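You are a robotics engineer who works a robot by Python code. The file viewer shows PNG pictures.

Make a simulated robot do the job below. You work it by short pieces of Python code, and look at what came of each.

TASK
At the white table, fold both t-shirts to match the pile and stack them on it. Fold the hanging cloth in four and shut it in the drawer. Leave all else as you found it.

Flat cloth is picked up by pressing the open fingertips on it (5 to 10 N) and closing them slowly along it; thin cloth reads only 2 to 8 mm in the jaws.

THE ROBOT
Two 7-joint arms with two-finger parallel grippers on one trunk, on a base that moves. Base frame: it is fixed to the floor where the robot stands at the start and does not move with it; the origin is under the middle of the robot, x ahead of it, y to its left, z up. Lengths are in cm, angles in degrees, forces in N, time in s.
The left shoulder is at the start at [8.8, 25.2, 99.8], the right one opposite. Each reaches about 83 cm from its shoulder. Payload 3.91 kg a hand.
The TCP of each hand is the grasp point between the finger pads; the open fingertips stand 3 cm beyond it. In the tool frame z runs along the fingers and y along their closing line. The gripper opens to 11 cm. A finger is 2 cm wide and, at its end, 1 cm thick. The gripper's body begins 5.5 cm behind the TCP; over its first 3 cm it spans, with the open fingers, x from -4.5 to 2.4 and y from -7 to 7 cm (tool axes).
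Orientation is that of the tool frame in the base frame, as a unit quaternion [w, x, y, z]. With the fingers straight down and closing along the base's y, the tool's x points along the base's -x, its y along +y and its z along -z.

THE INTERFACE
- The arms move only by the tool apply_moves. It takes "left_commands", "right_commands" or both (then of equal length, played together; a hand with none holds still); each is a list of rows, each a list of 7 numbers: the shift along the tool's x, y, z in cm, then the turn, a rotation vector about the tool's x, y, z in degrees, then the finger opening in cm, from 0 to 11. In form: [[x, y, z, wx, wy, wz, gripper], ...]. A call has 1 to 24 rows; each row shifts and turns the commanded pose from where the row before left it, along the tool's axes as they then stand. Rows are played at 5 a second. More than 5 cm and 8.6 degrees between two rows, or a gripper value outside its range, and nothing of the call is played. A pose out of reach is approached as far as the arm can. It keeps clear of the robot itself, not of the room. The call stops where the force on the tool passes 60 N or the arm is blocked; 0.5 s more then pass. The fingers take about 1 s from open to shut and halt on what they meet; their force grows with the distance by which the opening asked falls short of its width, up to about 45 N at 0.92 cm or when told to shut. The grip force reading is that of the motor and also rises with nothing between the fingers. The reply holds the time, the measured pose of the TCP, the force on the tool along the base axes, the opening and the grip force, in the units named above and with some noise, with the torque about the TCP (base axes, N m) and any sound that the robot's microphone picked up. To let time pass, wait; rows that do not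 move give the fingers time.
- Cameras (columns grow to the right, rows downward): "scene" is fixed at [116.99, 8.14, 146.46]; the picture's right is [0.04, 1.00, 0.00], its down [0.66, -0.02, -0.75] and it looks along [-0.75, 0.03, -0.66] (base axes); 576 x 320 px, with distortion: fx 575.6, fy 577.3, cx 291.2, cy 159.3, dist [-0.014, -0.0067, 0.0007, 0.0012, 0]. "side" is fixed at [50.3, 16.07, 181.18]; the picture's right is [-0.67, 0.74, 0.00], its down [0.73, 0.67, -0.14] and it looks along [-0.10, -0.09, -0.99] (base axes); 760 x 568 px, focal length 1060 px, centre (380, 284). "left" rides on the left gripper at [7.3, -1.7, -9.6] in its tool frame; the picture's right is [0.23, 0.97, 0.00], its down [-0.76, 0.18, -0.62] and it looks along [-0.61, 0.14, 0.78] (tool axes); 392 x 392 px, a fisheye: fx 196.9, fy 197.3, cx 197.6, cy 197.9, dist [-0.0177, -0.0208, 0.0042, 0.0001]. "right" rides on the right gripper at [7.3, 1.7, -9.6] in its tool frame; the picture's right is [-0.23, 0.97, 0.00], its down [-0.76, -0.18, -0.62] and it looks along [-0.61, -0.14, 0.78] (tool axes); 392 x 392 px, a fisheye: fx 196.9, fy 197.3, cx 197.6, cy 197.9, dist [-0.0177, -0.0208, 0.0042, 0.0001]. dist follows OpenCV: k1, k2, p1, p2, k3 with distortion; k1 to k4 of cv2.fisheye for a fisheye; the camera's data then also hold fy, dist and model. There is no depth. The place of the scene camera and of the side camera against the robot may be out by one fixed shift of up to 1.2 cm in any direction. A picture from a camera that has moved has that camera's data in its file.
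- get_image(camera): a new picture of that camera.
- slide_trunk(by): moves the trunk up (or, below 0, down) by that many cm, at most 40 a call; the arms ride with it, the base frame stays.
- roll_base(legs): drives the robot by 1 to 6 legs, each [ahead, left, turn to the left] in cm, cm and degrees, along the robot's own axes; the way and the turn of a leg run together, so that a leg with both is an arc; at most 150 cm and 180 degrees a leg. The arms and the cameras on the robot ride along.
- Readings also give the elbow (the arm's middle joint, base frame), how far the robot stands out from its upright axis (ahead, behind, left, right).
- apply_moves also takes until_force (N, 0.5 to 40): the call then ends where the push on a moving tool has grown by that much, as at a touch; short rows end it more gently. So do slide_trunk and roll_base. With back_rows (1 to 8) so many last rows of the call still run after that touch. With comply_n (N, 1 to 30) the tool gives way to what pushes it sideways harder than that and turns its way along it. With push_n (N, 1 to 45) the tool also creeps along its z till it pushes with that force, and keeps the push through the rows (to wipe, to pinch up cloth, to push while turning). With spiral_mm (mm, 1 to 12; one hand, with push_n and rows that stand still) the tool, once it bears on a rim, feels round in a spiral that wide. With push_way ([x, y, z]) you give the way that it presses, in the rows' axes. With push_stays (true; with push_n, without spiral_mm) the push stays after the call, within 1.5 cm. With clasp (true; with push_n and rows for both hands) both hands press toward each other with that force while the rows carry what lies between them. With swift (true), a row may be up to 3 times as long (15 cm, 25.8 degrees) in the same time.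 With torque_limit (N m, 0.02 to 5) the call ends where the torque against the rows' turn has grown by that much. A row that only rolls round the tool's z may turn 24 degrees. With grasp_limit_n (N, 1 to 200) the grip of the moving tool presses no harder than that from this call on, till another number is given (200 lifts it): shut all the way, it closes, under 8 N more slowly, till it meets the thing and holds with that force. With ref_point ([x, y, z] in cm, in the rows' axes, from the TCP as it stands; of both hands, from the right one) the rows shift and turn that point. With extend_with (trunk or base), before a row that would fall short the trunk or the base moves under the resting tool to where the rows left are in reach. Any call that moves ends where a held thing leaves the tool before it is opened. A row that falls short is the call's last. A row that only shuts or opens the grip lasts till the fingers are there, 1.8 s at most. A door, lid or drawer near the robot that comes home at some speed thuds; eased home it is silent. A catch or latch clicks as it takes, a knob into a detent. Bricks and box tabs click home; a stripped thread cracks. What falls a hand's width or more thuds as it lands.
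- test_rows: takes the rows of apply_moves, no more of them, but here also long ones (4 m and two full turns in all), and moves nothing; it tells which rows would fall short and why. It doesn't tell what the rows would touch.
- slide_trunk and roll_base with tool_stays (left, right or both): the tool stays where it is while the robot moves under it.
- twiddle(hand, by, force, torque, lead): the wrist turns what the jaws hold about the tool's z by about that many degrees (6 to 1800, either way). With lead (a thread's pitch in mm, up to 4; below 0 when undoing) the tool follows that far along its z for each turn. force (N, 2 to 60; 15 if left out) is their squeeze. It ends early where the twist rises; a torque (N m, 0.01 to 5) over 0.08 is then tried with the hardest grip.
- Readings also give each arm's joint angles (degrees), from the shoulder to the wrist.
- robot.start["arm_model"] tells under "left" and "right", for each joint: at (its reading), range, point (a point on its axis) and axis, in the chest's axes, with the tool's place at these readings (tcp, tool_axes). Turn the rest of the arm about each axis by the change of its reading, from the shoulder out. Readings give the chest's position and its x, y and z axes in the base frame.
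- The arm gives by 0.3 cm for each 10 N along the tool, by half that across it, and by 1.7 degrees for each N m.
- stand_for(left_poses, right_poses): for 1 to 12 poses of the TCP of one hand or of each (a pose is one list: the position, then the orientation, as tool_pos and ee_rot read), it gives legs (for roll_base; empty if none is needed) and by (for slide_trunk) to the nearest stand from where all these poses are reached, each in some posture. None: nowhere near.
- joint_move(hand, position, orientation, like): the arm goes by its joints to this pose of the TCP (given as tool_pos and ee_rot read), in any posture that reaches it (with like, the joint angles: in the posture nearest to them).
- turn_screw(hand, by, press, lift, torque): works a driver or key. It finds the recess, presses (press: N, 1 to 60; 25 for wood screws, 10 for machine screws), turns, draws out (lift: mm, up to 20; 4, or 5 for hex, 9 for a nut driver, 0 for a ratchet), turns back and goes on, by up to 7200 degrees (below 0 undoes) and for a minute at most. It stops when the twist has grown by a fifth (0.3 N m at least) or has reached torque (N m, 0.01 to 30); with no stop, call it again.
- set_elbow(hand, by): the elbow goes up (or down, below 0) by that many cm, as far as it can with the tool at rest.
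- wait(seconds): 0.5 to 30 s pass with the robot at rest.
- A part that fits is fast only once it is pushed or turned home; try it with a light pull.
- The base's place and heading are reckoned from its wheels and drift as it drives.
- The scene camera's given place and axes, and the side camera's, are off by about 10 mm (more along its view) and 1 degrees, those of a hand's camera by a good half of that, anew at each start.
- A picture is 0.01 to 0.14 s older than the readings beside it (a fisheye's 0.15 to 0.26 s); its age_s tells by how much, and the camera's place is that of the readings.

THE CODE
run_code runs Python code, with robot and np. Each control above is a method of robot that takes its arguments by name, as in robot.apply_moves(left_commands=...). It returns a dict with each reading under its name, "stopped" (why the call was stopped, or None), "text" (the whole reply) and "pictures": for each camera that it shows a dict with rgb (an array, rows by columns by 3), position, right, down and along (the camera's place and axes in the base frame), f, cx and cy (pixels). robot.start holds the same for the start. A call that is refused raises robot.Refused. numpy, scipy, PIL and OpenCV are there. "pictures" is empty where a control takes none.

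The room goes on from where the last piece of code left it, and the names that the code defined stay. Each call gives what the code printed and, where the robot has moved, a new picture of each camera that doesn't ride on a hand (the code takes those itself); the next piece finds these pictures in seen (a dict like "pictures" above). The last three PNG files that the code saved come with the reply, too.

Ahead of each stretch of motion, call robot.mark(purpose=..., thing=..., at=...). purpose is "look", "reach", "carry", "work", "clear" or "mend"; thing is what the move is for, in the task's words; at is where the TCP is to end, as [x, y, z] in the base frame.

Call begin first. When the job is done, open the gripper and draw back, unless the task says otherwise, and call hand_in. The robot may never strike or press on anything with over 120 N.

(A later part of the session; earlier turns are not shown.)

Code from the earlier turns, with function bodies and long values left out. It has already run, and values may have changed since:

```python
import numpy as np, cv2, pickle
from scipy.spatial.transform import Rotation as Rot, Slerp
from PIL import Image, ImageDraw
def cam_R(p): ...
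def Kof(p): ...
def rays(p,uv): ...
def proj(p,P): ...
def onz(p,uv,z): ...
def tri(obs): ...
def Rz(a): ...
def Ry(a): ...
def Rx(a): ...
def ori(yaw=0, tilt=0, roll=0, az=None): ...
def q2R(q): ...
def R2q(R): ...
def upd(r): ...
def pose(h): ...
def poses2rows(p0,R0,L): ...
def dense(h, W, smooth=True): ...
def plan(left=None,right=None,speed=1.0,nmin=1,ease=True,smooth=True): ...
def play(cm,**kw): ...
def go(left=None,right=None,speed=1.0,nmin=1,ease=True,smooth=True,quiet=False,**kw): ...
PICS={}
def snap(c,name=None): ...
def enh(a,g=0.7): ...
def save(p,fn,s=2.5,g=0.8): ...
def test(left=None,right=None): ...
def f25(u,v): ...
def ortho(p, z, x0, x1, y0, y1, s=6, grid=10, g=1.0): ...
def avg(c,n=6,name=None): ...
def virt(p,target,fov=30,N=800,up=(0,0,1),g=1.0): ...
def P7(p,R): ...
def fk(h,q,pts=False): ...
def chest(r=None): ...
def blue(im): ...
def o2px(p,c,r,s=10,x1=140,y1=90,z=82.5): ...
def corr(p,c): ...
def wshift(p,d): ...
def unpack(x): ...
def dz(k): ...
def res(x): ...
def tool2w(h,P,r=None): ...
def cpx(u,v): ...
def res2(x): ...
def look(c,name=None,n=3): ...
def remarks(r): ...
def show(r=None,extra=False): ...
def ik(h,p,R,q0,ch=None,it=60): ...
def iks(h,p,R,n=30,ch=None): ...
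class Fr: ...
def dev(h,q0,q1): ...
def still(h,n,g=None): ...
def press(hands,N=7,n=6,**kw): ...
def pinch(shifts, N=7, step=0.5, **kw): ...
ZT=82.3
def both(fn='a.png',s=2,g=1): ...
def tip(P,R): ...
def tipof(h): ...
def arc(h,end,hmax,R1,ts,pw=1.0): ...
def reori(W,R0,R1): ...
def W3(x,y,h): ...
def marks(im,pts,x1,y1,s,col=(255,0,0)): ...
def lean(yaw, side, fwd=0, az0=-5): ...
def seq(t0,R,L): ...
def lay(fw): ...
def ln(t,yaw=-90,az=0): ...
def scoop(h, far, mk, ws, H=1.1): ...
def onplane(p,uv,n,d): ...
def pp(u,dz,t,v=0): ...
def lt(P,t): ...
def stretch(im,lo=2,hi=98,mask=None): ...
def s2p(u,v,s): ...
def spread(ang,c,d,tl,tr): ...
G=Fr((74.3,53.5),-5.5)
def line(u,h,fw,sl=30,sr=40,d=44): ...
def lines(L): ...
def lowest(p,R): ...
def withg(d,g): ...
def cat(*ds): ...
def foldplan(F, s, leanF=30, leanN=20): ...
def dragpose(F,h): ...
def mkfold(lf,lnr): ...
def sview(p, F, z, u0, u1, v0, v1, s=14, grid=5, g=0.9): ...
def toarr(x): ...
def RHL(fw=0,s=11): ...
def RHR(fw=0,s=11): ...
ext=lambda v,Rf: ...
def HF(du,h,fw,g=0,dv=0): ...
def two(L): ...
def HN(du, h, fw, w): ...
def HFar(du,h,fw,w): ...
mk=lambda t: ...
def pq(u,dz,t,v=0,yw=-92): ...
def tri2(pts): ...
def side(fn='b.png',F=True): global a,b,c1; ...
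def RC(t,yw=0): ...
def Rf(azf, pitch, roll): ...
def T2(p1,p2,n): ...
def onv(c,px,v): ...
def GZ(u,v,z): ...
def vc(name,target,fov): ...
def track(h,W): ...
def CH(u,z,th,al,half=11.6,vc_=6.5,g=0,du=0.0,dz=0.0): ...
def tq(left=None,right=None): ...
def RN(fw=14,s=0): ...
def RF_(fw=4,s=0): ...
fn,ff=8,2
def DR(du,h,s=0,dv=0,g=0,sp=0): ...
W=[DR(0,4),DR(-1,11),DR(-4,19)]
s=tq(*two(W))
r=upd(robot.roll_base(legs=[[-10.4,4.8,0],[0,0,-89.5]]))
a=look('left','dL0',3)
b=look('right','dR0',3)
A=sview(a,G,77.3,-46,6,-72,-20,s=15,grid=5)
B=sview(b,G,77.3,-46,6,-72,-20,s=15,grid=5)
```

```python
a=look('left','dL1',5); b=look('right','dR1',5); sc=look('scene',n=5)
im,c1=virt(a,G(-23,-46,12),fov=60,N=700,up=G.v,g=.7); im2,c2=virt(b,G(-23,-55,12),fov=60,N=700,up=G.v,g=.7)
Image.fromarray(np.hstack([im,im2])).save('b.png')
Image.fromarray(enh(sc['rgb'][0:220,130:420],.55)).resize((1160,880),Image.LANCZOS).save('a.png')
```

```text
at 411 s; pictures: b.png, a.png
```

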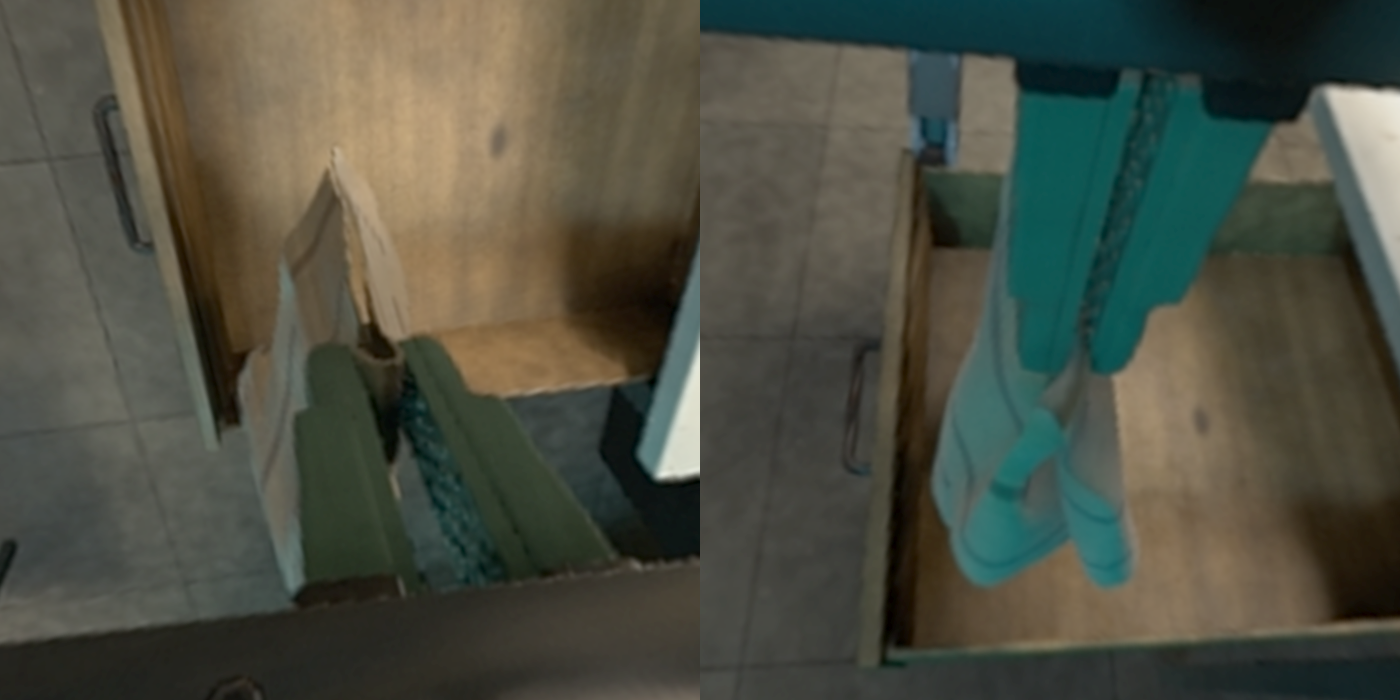

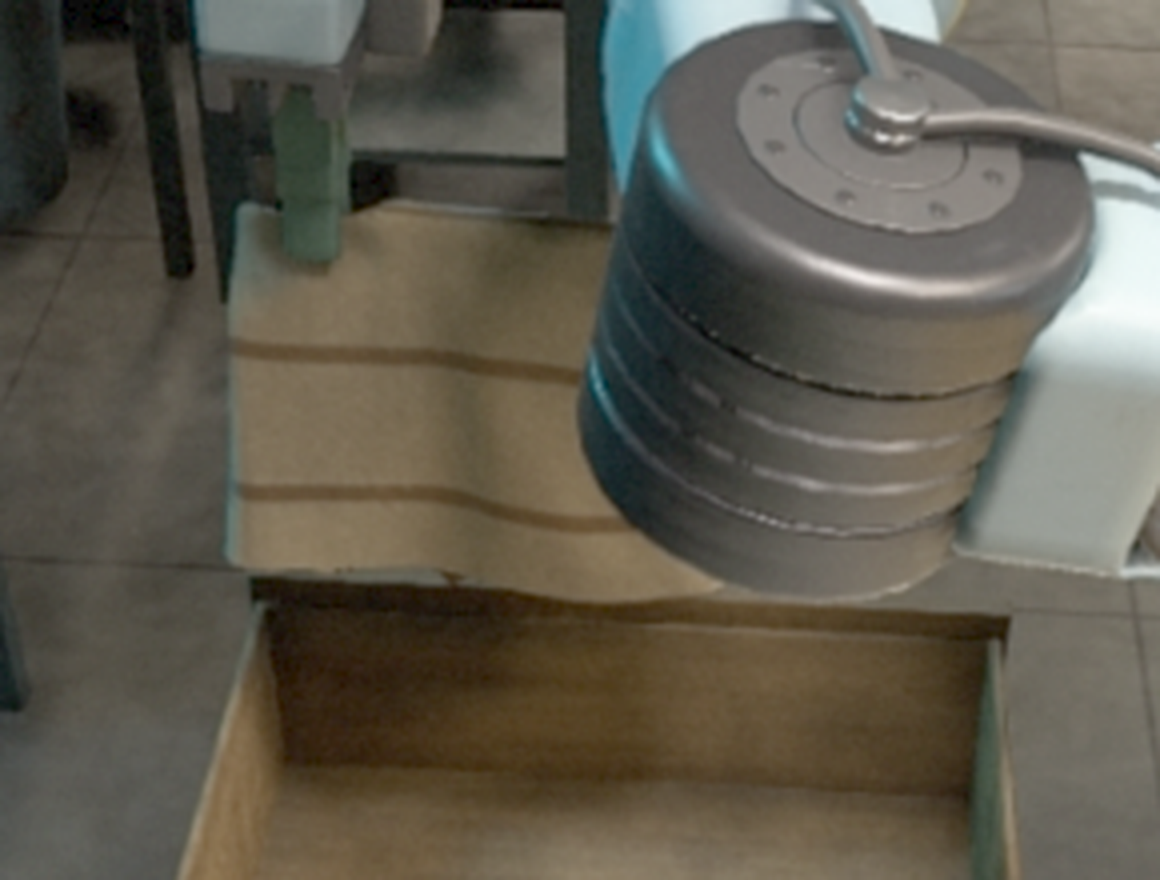

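```python
a0,b0=PICS['dL0'],PICS['dR0']
def T3(n,pa,pb,z=77.3):
    Y,e=tri([(a0,proj(a0,G(*pa,z-ZT)[None])[0]),(b0,proj(b0,G(*pb,z-ZT)[None])[0])]); print(n,np.round(G.inv(Y),1),round(Y[2],1),e); return Y
T3('knot',(-12.1,-43.2),(-11.1,-50.4))
T3('front left top',(-33.4,-29.1),(-33.0,-28.3)); T3('front right top',(-31.7,-65.1),(-30.9,-64.8))
T3('handle left',(-34.1,-40.8),(-33.4,-46.5)); T3('handle right',(-33.7,-48.9),(-32.9,-54.5))
print(G.inv(a0['position']),a0['position'][2],G.inv(b0['position']),b0['position'][2])
A=sview(a0,G,82.3,-10,10,-75,-20,s=15,grid=2); B=sview(b0,G,82.3,-10,10,-75,-20,s=15,grid=2)
A2=sview(a0,G,66.3,-38,12,-75,-20,s=15,grid=2); B2=sview(b0,G,66.3,-38,12,-75,-20,s=15,grid=2)
Image.fromarray(np.vstack([np.hstack([A,B]),np.hstack([A2,B2])])).save('b.png')
```

```text
knot [ -7.5 -46.1] 66.6 [0.55, 0.55]
front left top [-33.  -29.2] 78.3 [0.19, 0.19]
front right top [-31.2 -64.8] 77.6 [0.39, 0.39]
handle left [-35.7 -42.3] 69.4 [0.43, 0.43]
handle right [-35.1 -52.1] 69.6 [0.48, 0.48]
[-25.25 -34.09] 112.32697940260434 [-25.13 -65.17] 113.15326353903838
at 411 s; pictures: b.png
```

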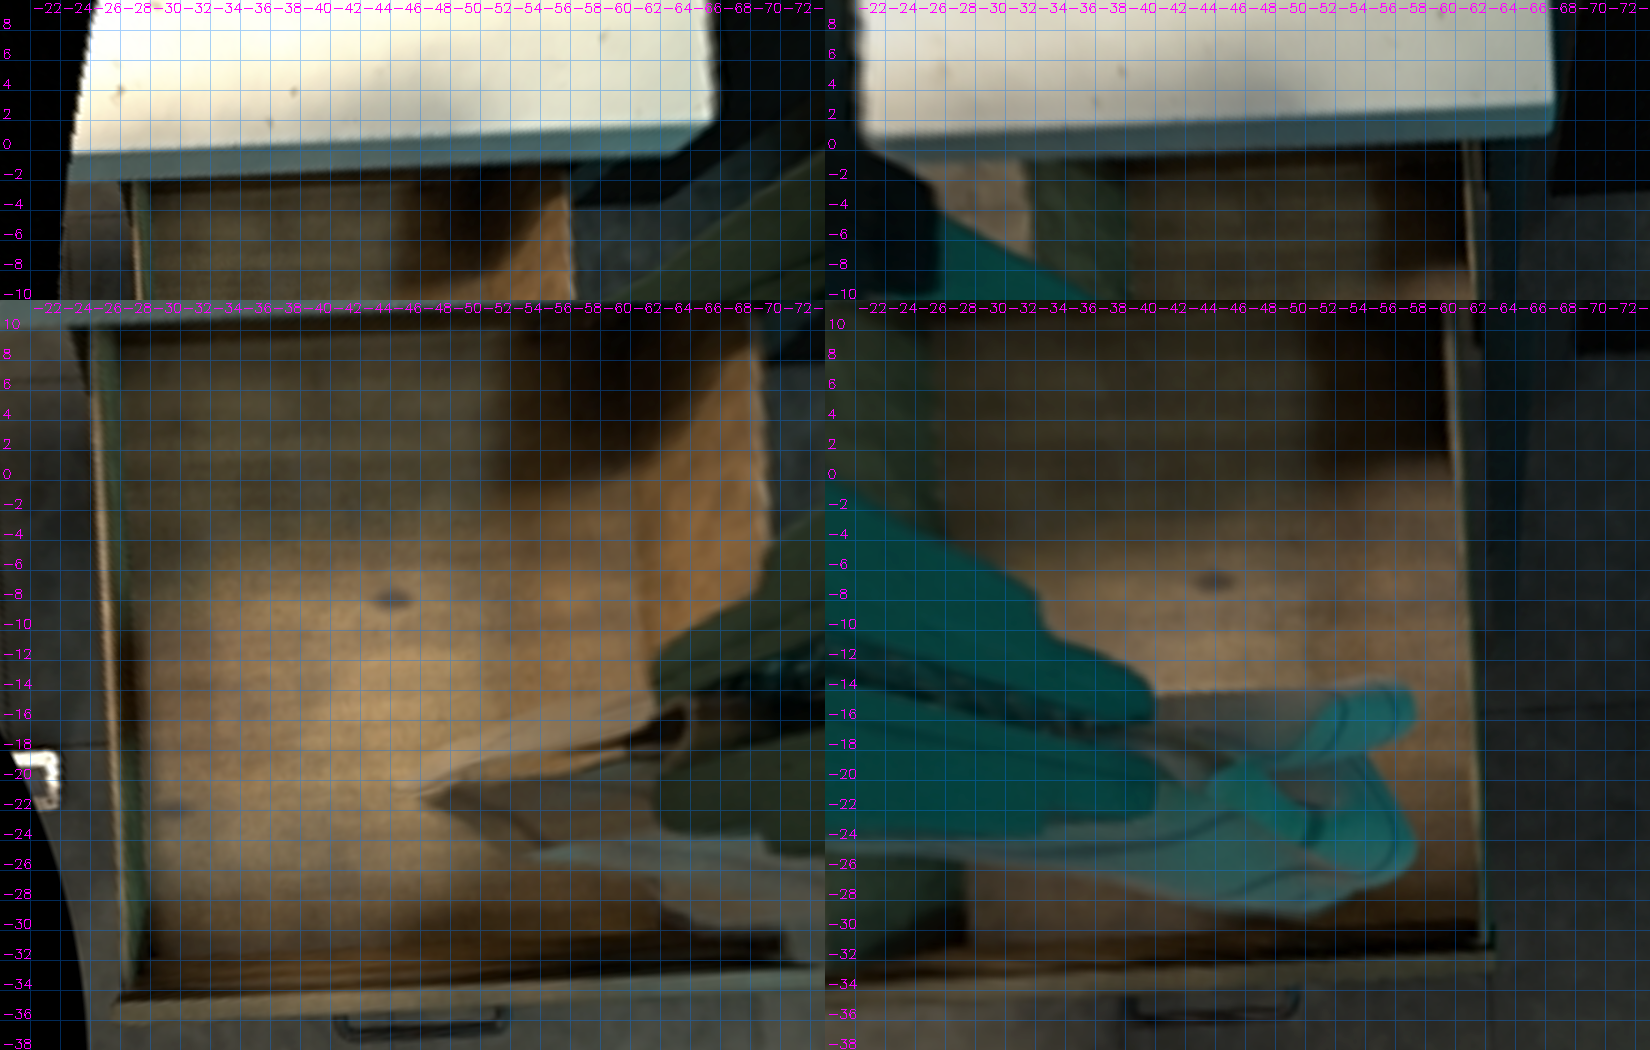

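```python
azD=-2.6; D=Fr(tuple(G(1.4,-45.3,0)[:2]),azD)
def DZ(u,v,z): return D(u,v,z-ZT)
for h in('left','right'): print(D.inv(tipof(h)))
def DW(u,z,s,fl=-2,fr=3,v=0,g=0,half=8.0):
    L=lean(azD-90,s,fl,azD-90); R=lean(azD-270,s,fr,azD-90)
    return (tip(DZ(u,v+half,z),L),L,g),(tip(DZ(u,v-half,z),R),R,g)
def clear(w,h):
    p,R=w[:2]; cy=-1.7 if h=='left' else 1.7
    cam=[(x,cy+y,z) for x in(5,9.8) for y in(-2.6,2.6) for z in(-7.3,-12.5)]; body=[(x,y,z) for x in(-4.5,2.4) for y in(-7,7) for z in(-5.5,-8.5)]
    out=[]
    for S in(cam,body):
        X=np.array(S)@R.T+p; uv=np.array([D.inv(x) for x in X]); out.append((round(X[:,2].min(),1),round(uv[:,0].min(),1),round(uv[:,0].max(),1),round(np.abs(uv[:,1]).max(),1)))
    return [tuple(map(float,o)) for o in out]
W=[DW(-15,97,6,4,2,-2),DW(-7,90,14,0,3,0),DW(-5.5,81,18),DW(-9,78,20),DW(-13.5,74.5,22),DW(-17.5,71.2,22),DW(-19.5,71.6,22,g=3),DW(-20,85,10,g=3)]
print(tq(*two(W)))
for w in W: print(clear(w[0],'left'),clear(w[1],'right'))
for h in('left','right'):
    p,R=pose(h); print(proj(seen['side'],(p+R@np.array([7.3,1.7 if h=='right' else -1.7,-9.6]))[None]),proj(seen['scene'],(p+R@np.array([7.3,1.7 if h=='right' else -1.7,-9.6]))[None]))
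```

```text
[-24.38   4.06]
[-25.25 -11.48]
every row is in reach
[(106.1, -20.9, -15.2, 16.9), (104.5, -23.2, -8.9, 9.2)] [(107.0, -20.9, -15.2, 19.5), (104.6, -23.2, -8.9, 12.1)]
[(99.0, -14.9, -8.6, 17.8), (96.6, -16.6, -2.3, 10.4)] [(99.2, -14.9, -8.6, 17.3), (96.3, -16.6, -2.3, 10.1)]
[(89.6, -14.4, -7.8, 17.5), (86.8, -15.7, -1.5, 10.2)] [(89.7, -14.4, -7.8, 17.3), (86.7, -15.7, -1.5, 10.1)]
[(86.4, -18.3, -11.7, 17.5), (83.4, -19.5, -5.3, 10.2)] [(86.5, -18.3, -11.7, 17.4), (83.4, -19.5, -5.3, 10.1)]
[(82.6, -23.3, -16.5, 17.5), (79.6, -24.3, -10.2, 10.2)] [(82.7, -23.3, -16.5, 17.4), (79.5, -24.3, -10.2, 10.1)]
[(79.3, -27.3, -20.5, 17.5), (76.3, -28.3, -14.2, 10.2)] [(79.4, -27.3, -20.5, 17.4), (76.2, -28.3, -14.2, 10.1)]
[(79.7, -29.3, -22.5, 17.5), (76.7, -30.3, -16.2, 10.2)] [(79.8, -29.3, -22.5, 17.4), (76.6, -30.3, -16.2, 10.1)]
[(94.6, -26.9, -20.9, 17.5), (92.0, -28.9, -14.6, 10.1)] [(94.6, -26.9, -20.9, 17.3), (91.9, -28.9, -14.6, 10.0)]
[[498.58 450.46]] [[381.1   -5.36]]
[[170.98  94.73]] [[144.06 -20.66]]
at 411 s; pictures: scene, side
```

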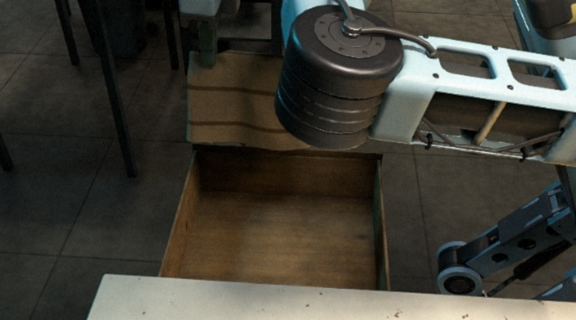

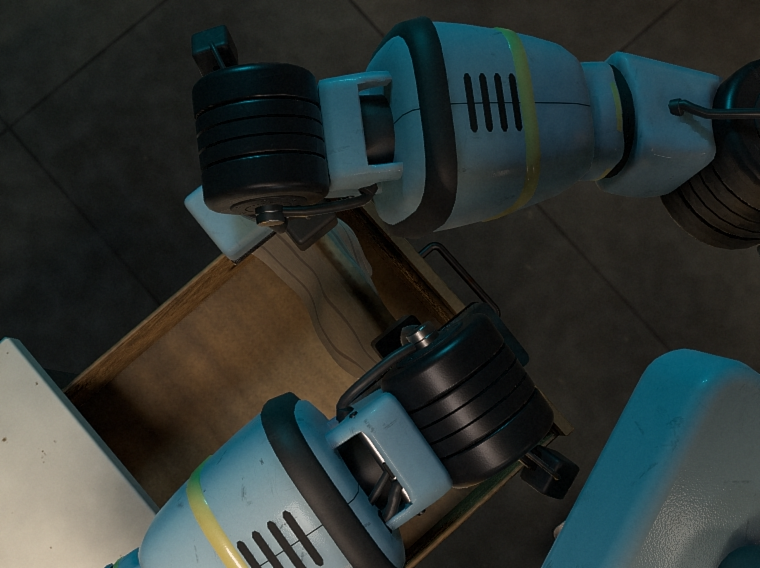

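```python
W=[DW(-15,97,6,4,2,-2),DW(-7.5,90,14,0,3,0),DW(-5.8,81.3,18)]
r=go(*two(W),speed=.55); upd(robot.wait(seconds=.8))
a,b=both(g=.7)
```

```text
t 413.8 stopped: None
  left [64.98 16.46 84.15] z [ 0.31  0.02 -0.95] y [ 0.95 -0.05  0.31] F [0.2, -2.1, 0.8] w 0.93 gf 44.5
  right [64.31  0.81 84.17] z [ 0.3  -0.07 -0.95] y [-0.95  0.02 -0.31] F [-0.2, -0.1, 0.0] w 0.31 gf 45.1
  >> ["left joints allow a turn about the tool's z of: [260.0, -80.0]", "right joints allow a turn about the tool's z of: [110.0, -230.0]", 'stops so far: 1']
at 415 s; pictures: scene, side, a.png
```

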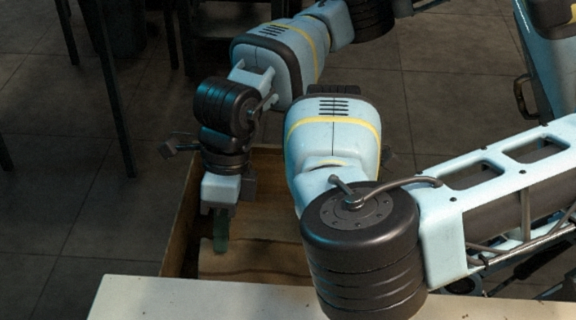

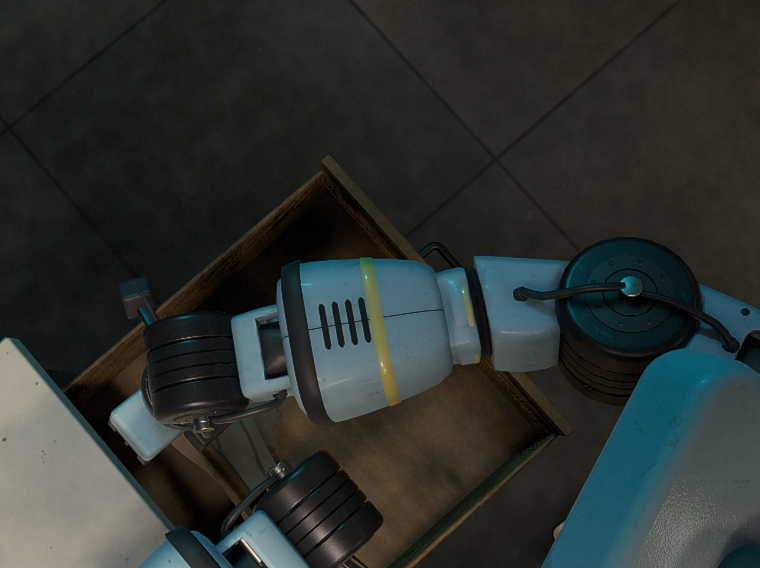

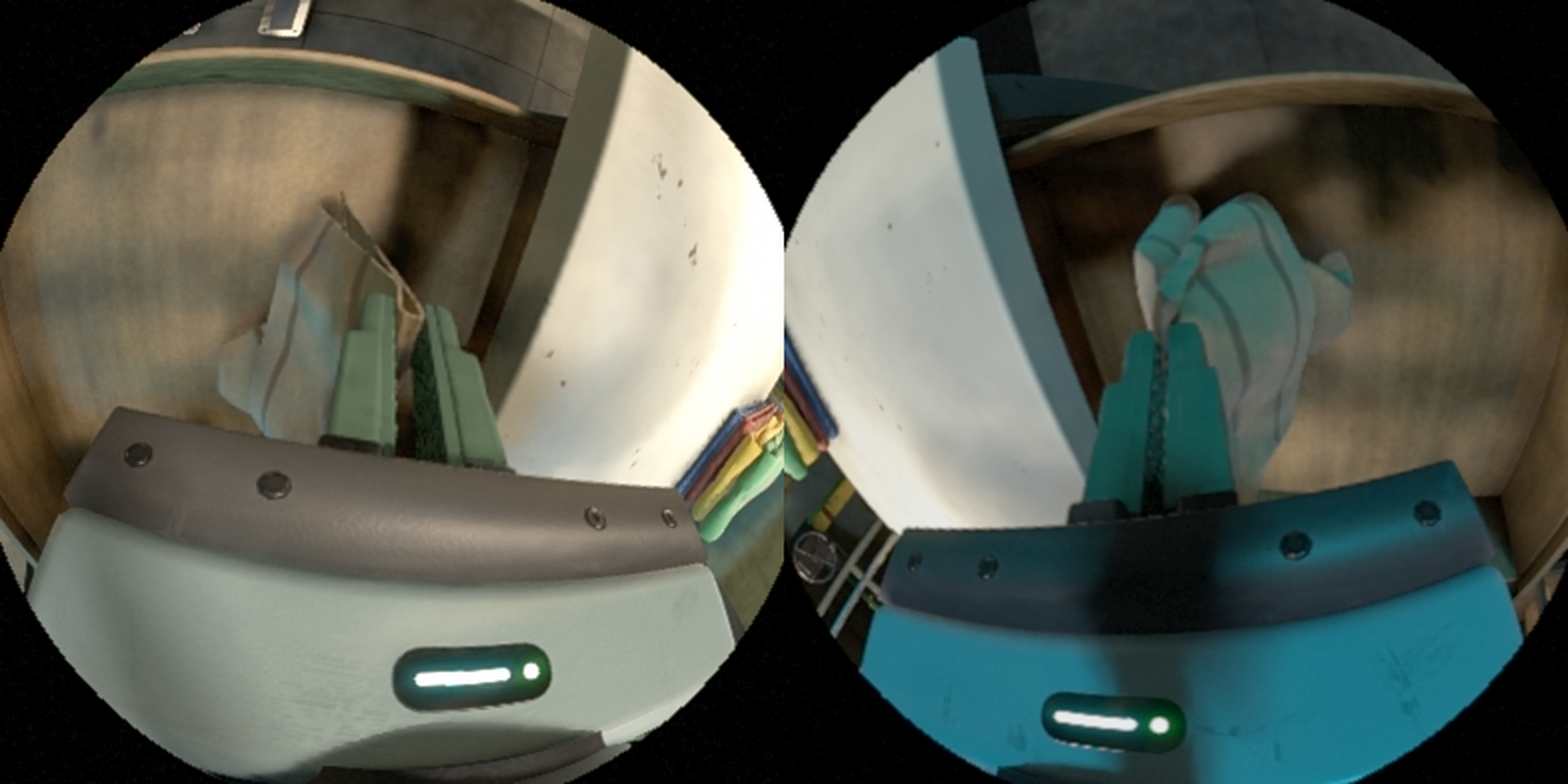

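```python
a=look('left','dL2',8); b=look('right','dR2',8)
im,c1=virt(a,DZ(-7,0,71),fov=62,N=800,up=D.u,g=.6); im2,c2=virt(b,DZ(-7,-4,71),fov=62,N=800,up=D.u,g=.6)
Image.fromarray(np.hstack([im,im2])).save('b.png')
print(D.inv(a['position']),a['position'][2],D.inv(b['position']),b['position'][2])
sd=look('side',n=6); Image.fromarray(enh(sd['rgb'][330:540,80:360],.5)).resize((1120,840),Image.LANCZOS).save('a.png')
```

```text
[-11.54  14.26] 92.82346555388384 [-11.46 -14.78] 92.36430231645427
at 415 s; pictures: b.png, a.png
```

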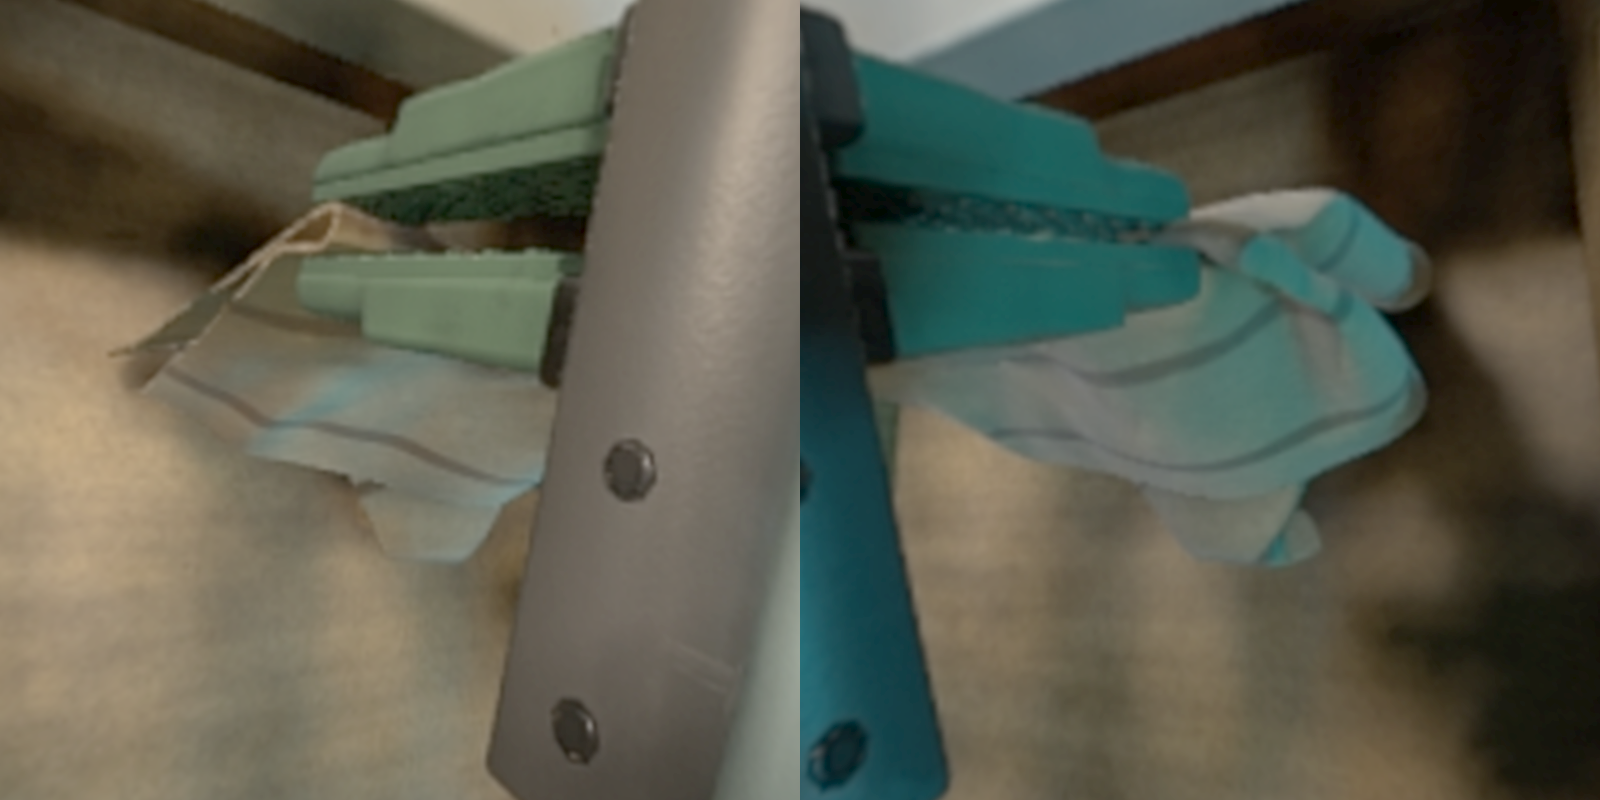

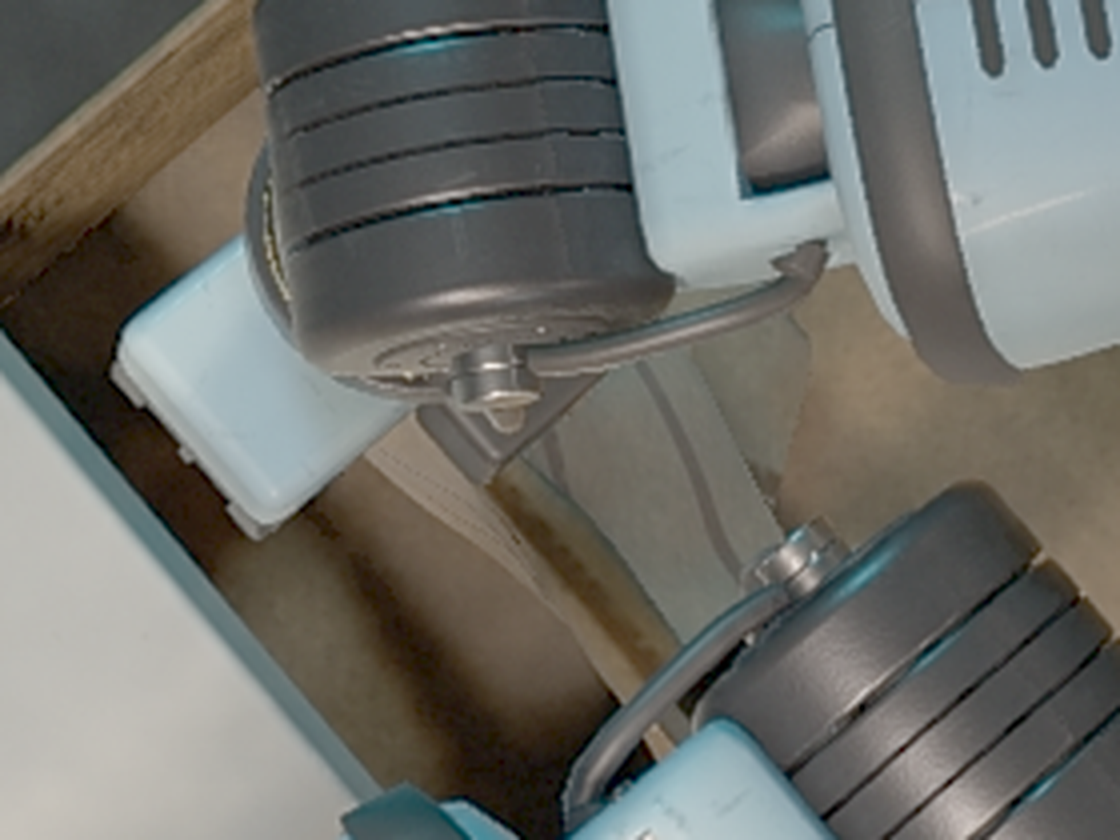

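```python
for n,p1,p2 in(('piece corner A',(388,555),(400,557)),('piece corner B',(463,563),(470,563)),('junction',(350,480),(345,487)),('near bottom corner',(143,390),(95,400))):
    Y,e=tri([(c1,np.array(p1,float)),(c2,np.array(p2,float))]); print(n,np.round(D.inv(Y),1),round(Y[2],1),e)
T=tipof('left')
ims=[virt(a,T+[0,2,-3],fov=32,N=700,up=D.u,g=.6)[0]]
a1=PICS['dL1']; T1=G(-23.2,-41,98-ZT); ims.append(virt(a1,T1,fov=32,N=700,up=D.u,g=.6)[0])
Image.fromarray(np.hstack(ims)).save('b.png')
```

```text
piece corner A [-13.  -2.] 67.0 [0.23, 0.23]
piece corner B [-13.3  -5.4] 68.0 [0.38, 0.38]
junction [-10.    0.4] 67.6 [0.07, 0.07]
near bottom corner [-7. 10.] 72.7 [0.89, 0.89]
at 415 s; pictures: b.png
```

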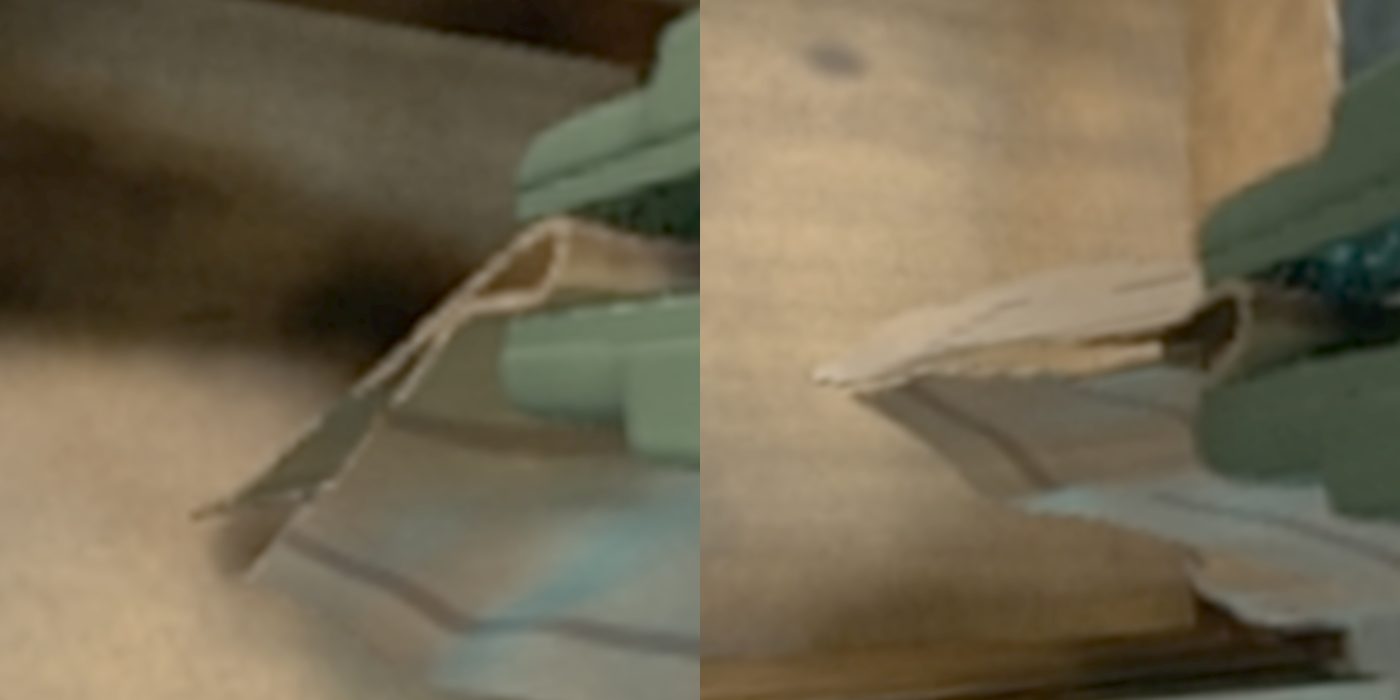

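```python
hD=azD-90
def OL(th,al): return Rz(hD)@Ry(th)@Rf(-al,0,180)
def OR(th,al): return Rz(hD)@Ry(th)@Rf(al,0,180)
print(np.round(OL(90,-18),2),np.round(pose('left')[1],2))
W0=DW(-10,97,8)
RLh=OL(105,45); RRm=lean(azD-270,5,10,hD)
WL=[W0[0],(tip(DZ(-13,7,108),OL(96,15)),OL(96,15),0),(tip(DZ(-13,5,114),OL(100,28)),OL(100,28),0)]
WR=[W0[1],(tip(DZ(-14,-7,101),RRm),RRm,0),(tip(DZ(-16,-5,102),RRm),RRm,0)]
print(tq(WL,WR))
Rp=Rf(hD+55,-20,0); Rq=Slerp([0,1],Rot.from_matrix([RRm,Rp]))([.45]).as_matrix()[0]
WL2=[(tip(DZ(-12,4,116),OL(103,38)),OL(103,38),0),(tip(DZ(-11,3,117),RLh),RLh,0)]
WR2=[(tip(DZ(-26,-5,107),Rq),Rq,4),(tip(DZ(-27,8,106),Rp),Rp,5)]
print(tq(WL+WL2,WR+WR2))
```

```text
[[ 0.05  0.95  0.31]
 [ 1.   -0.04 -0.01]
 [-0.    0.31 -0.95]] [[ 0.04  0.95  0.31]
 [ 1.   -0.05  0.02]
 [ 0.03  0.31 -0.95]]
every row is in reach
right hand would fall short: row 5 (row 5: joint 4 at its end (1 is at the shoulder); short by 3.8 cm and 12.0 degrees; the last pose is in reach with
at 415 s; pictures: scene, side
```

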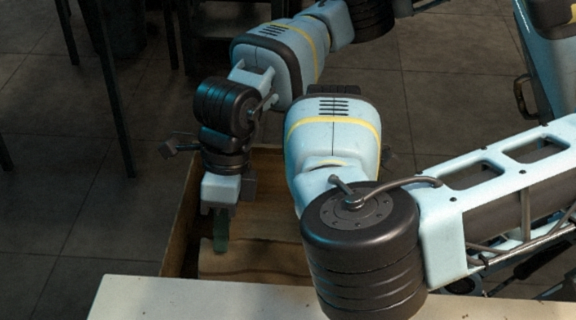

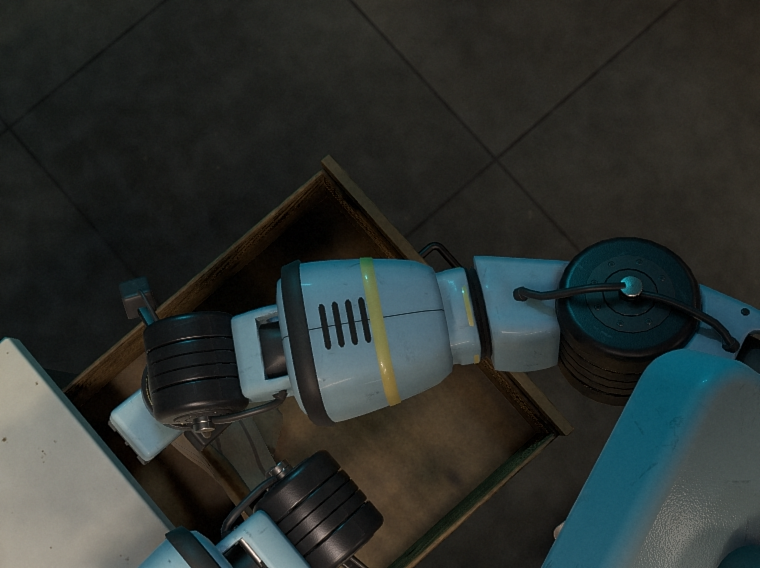

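```python
WL=[W0[0],(tip(DZ(-11,4,108),OL(96,15)),OL(96,15),0),(tip(DZ(-10,0,115),OL(100,28)),OL(100,28),0)]
WR=[W0[1],(tip(DZ(-12,-10,101),RRm),RRm,0),(tip(DZ(-14,-9,102.5),RRm),RRm,0)]
Rp=Rf(hD+68,-20,0); Rq=Slerp([0,1],Rot.from_matrix([RRm,Rp]))([.45]).as_matrix()[0]
WL2=[(tip(DZ(-9,-2,117),OL(103,38)),OL(103,38),0),(tip(DZ(-8,-3,118),RLh),RLh,0)]
WR2=[(tip(DZ(-23,-9,107),Rq),Rq,4),(tip(DZ(-24,-2,107),Rp),Rp,5)]
s=tq(WL+WL2,WR+WR2); print(s)
if 'every row' in s:
    robot.mark(purpose="mend",thing="cloth (inner layer slipped out; hang it free and take its corners)",at=list(map(float,WR2[-1][0])))
    go(WL,WR,speed=.7,quiet=True)
    play({'right_commands':[[0,0,-.5,0,0,0,1.5],[0,0,-1,0,0,0,3],[0,0,-1,0,0,0,3]]})
    go(WL2,WR2,speed=.8,quiet=True); upd(robot.wait(seconds=2)); show(extra=True)
    a,b=both(g=.7)
    sc=look('scene',n=5); Image.fromarray(enh(sc['rgb'][0:320,100:440],.55)).resize((1020,960),Image.LANCZOS).save('b.png')
```

```text
every row is in reach
t 424.8 stopped: None
  left [ 65.27   5.02 120.08] z [-0.7   0.22 -0.68] y [ 0.72  0.15 -0.68] F [-1.1, -0.2, -0.1] w 0.28 gf 15.2
     J [120.1, 47.0, -61.4, 87.8, 131.0, -92.7, 62.6] elb [95.57, 21.1, 117.02]
  right [ 44.71   8.62 108.12] z [ 0.85 -0.4  -0.34] y [-0.42 -0.91 -0.01] F [0.4, -0.7, 2.2] w 5.12 gf 0.0
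     J [93.3, 43.2, -61.8, 123.4, -105.1, 39.1, 7.6] elb [2.09, 29.0, 105.1]
  base [50.44, 55.69, -94.9] chest [50.22, 51.3, 114.93] trunk [-40.5, 11.0] out [58.0, 29.0, 56.0, 54.0]
  >> ['stops so far: 1']
at 425 s; pictures: scene, side, a.png, b.png
```

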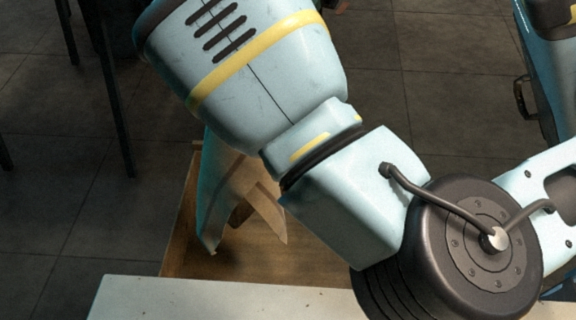

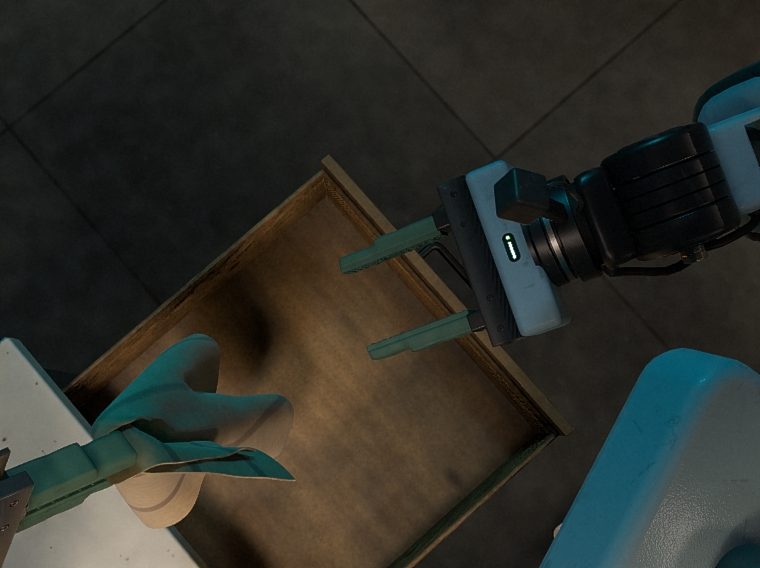

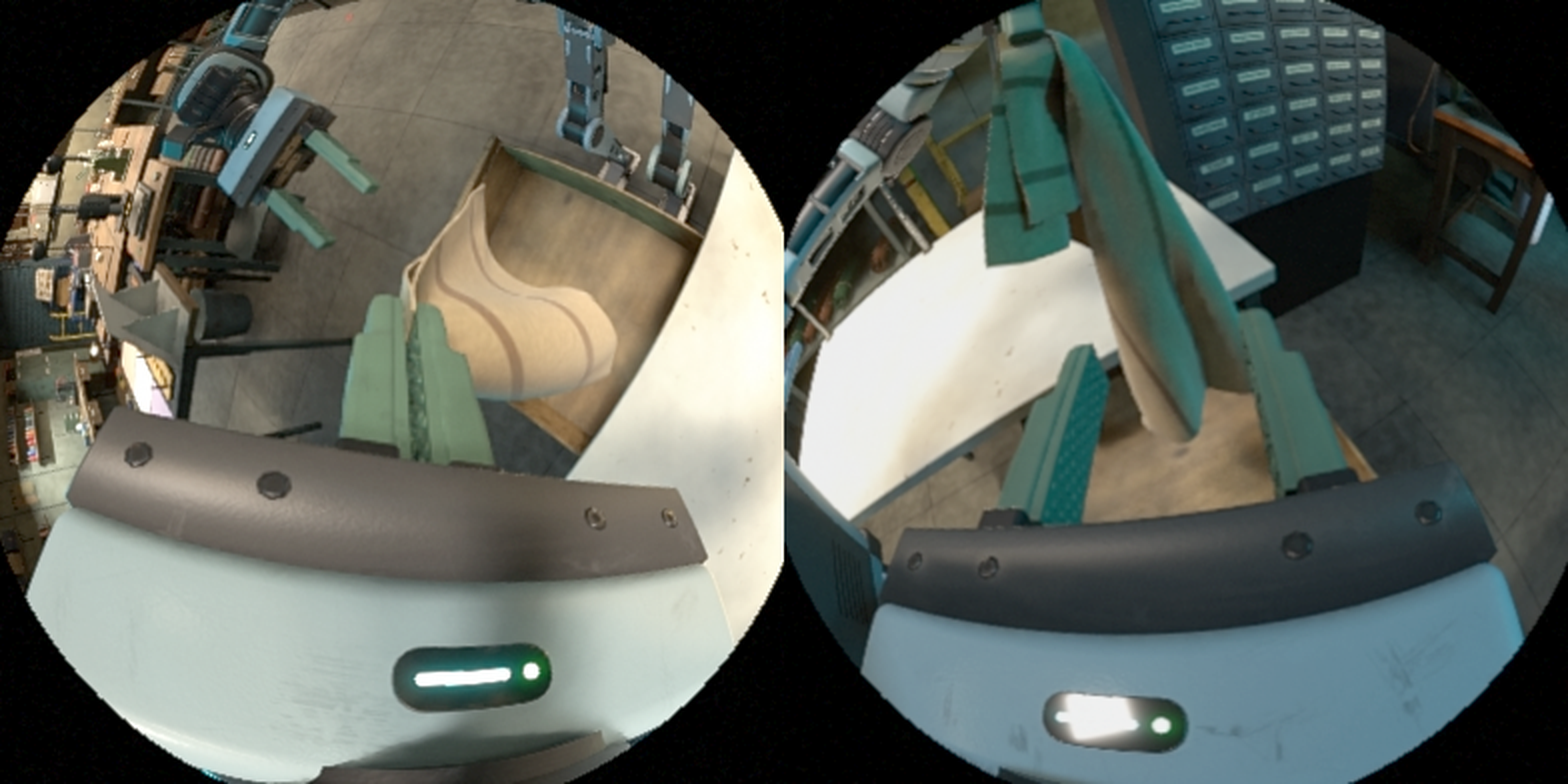

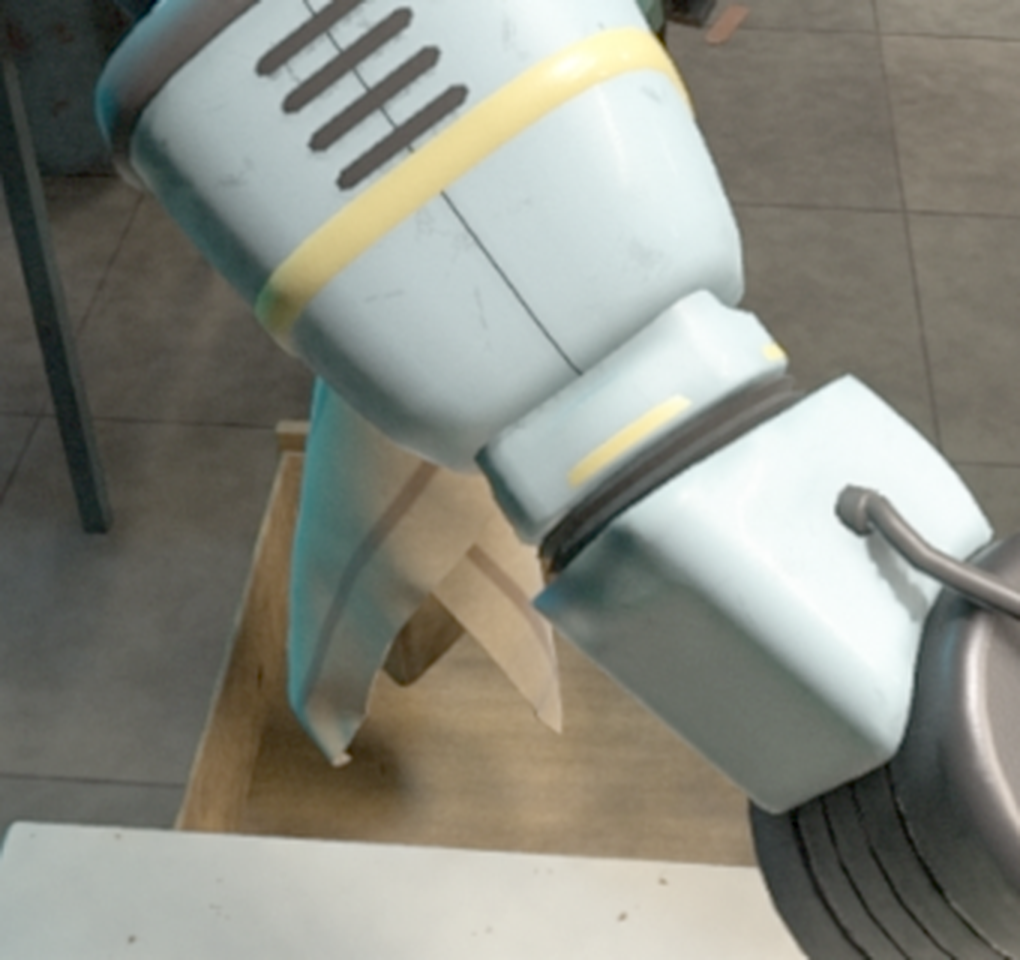

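```python
a=look('left','mL0',8); b=look('right','mR0',8)
T=tipof('left'); print(D.inv(T),T[2])
im,c1=virt(a,T+[-2,4,-9],fov=60,N=800,up=D.u,g=.6); im2,c2=virt(b,T+[-2,4,-8],fov=50,N=800,g=.55)
Image.fromarray(np.hstack([im,im2])).save('b.png')
sd=look('side',n=6); Image.fromarray(enh(sd['rgb'][310:550,40:360],.5)).resize((1120,840),Image.LANCZOS).save('a.png')
print(D.inv(a['position']),a['position'][2],D.inv(b['position']),b['position'][2])
```

```text
[-8.05 -2.98] 118.02850185861337
[-0.62  0.88] 129.54450425680199 [-32.86  -0.85] 118.05897431556585
at 425 s; pictures: b.png, a.png
```

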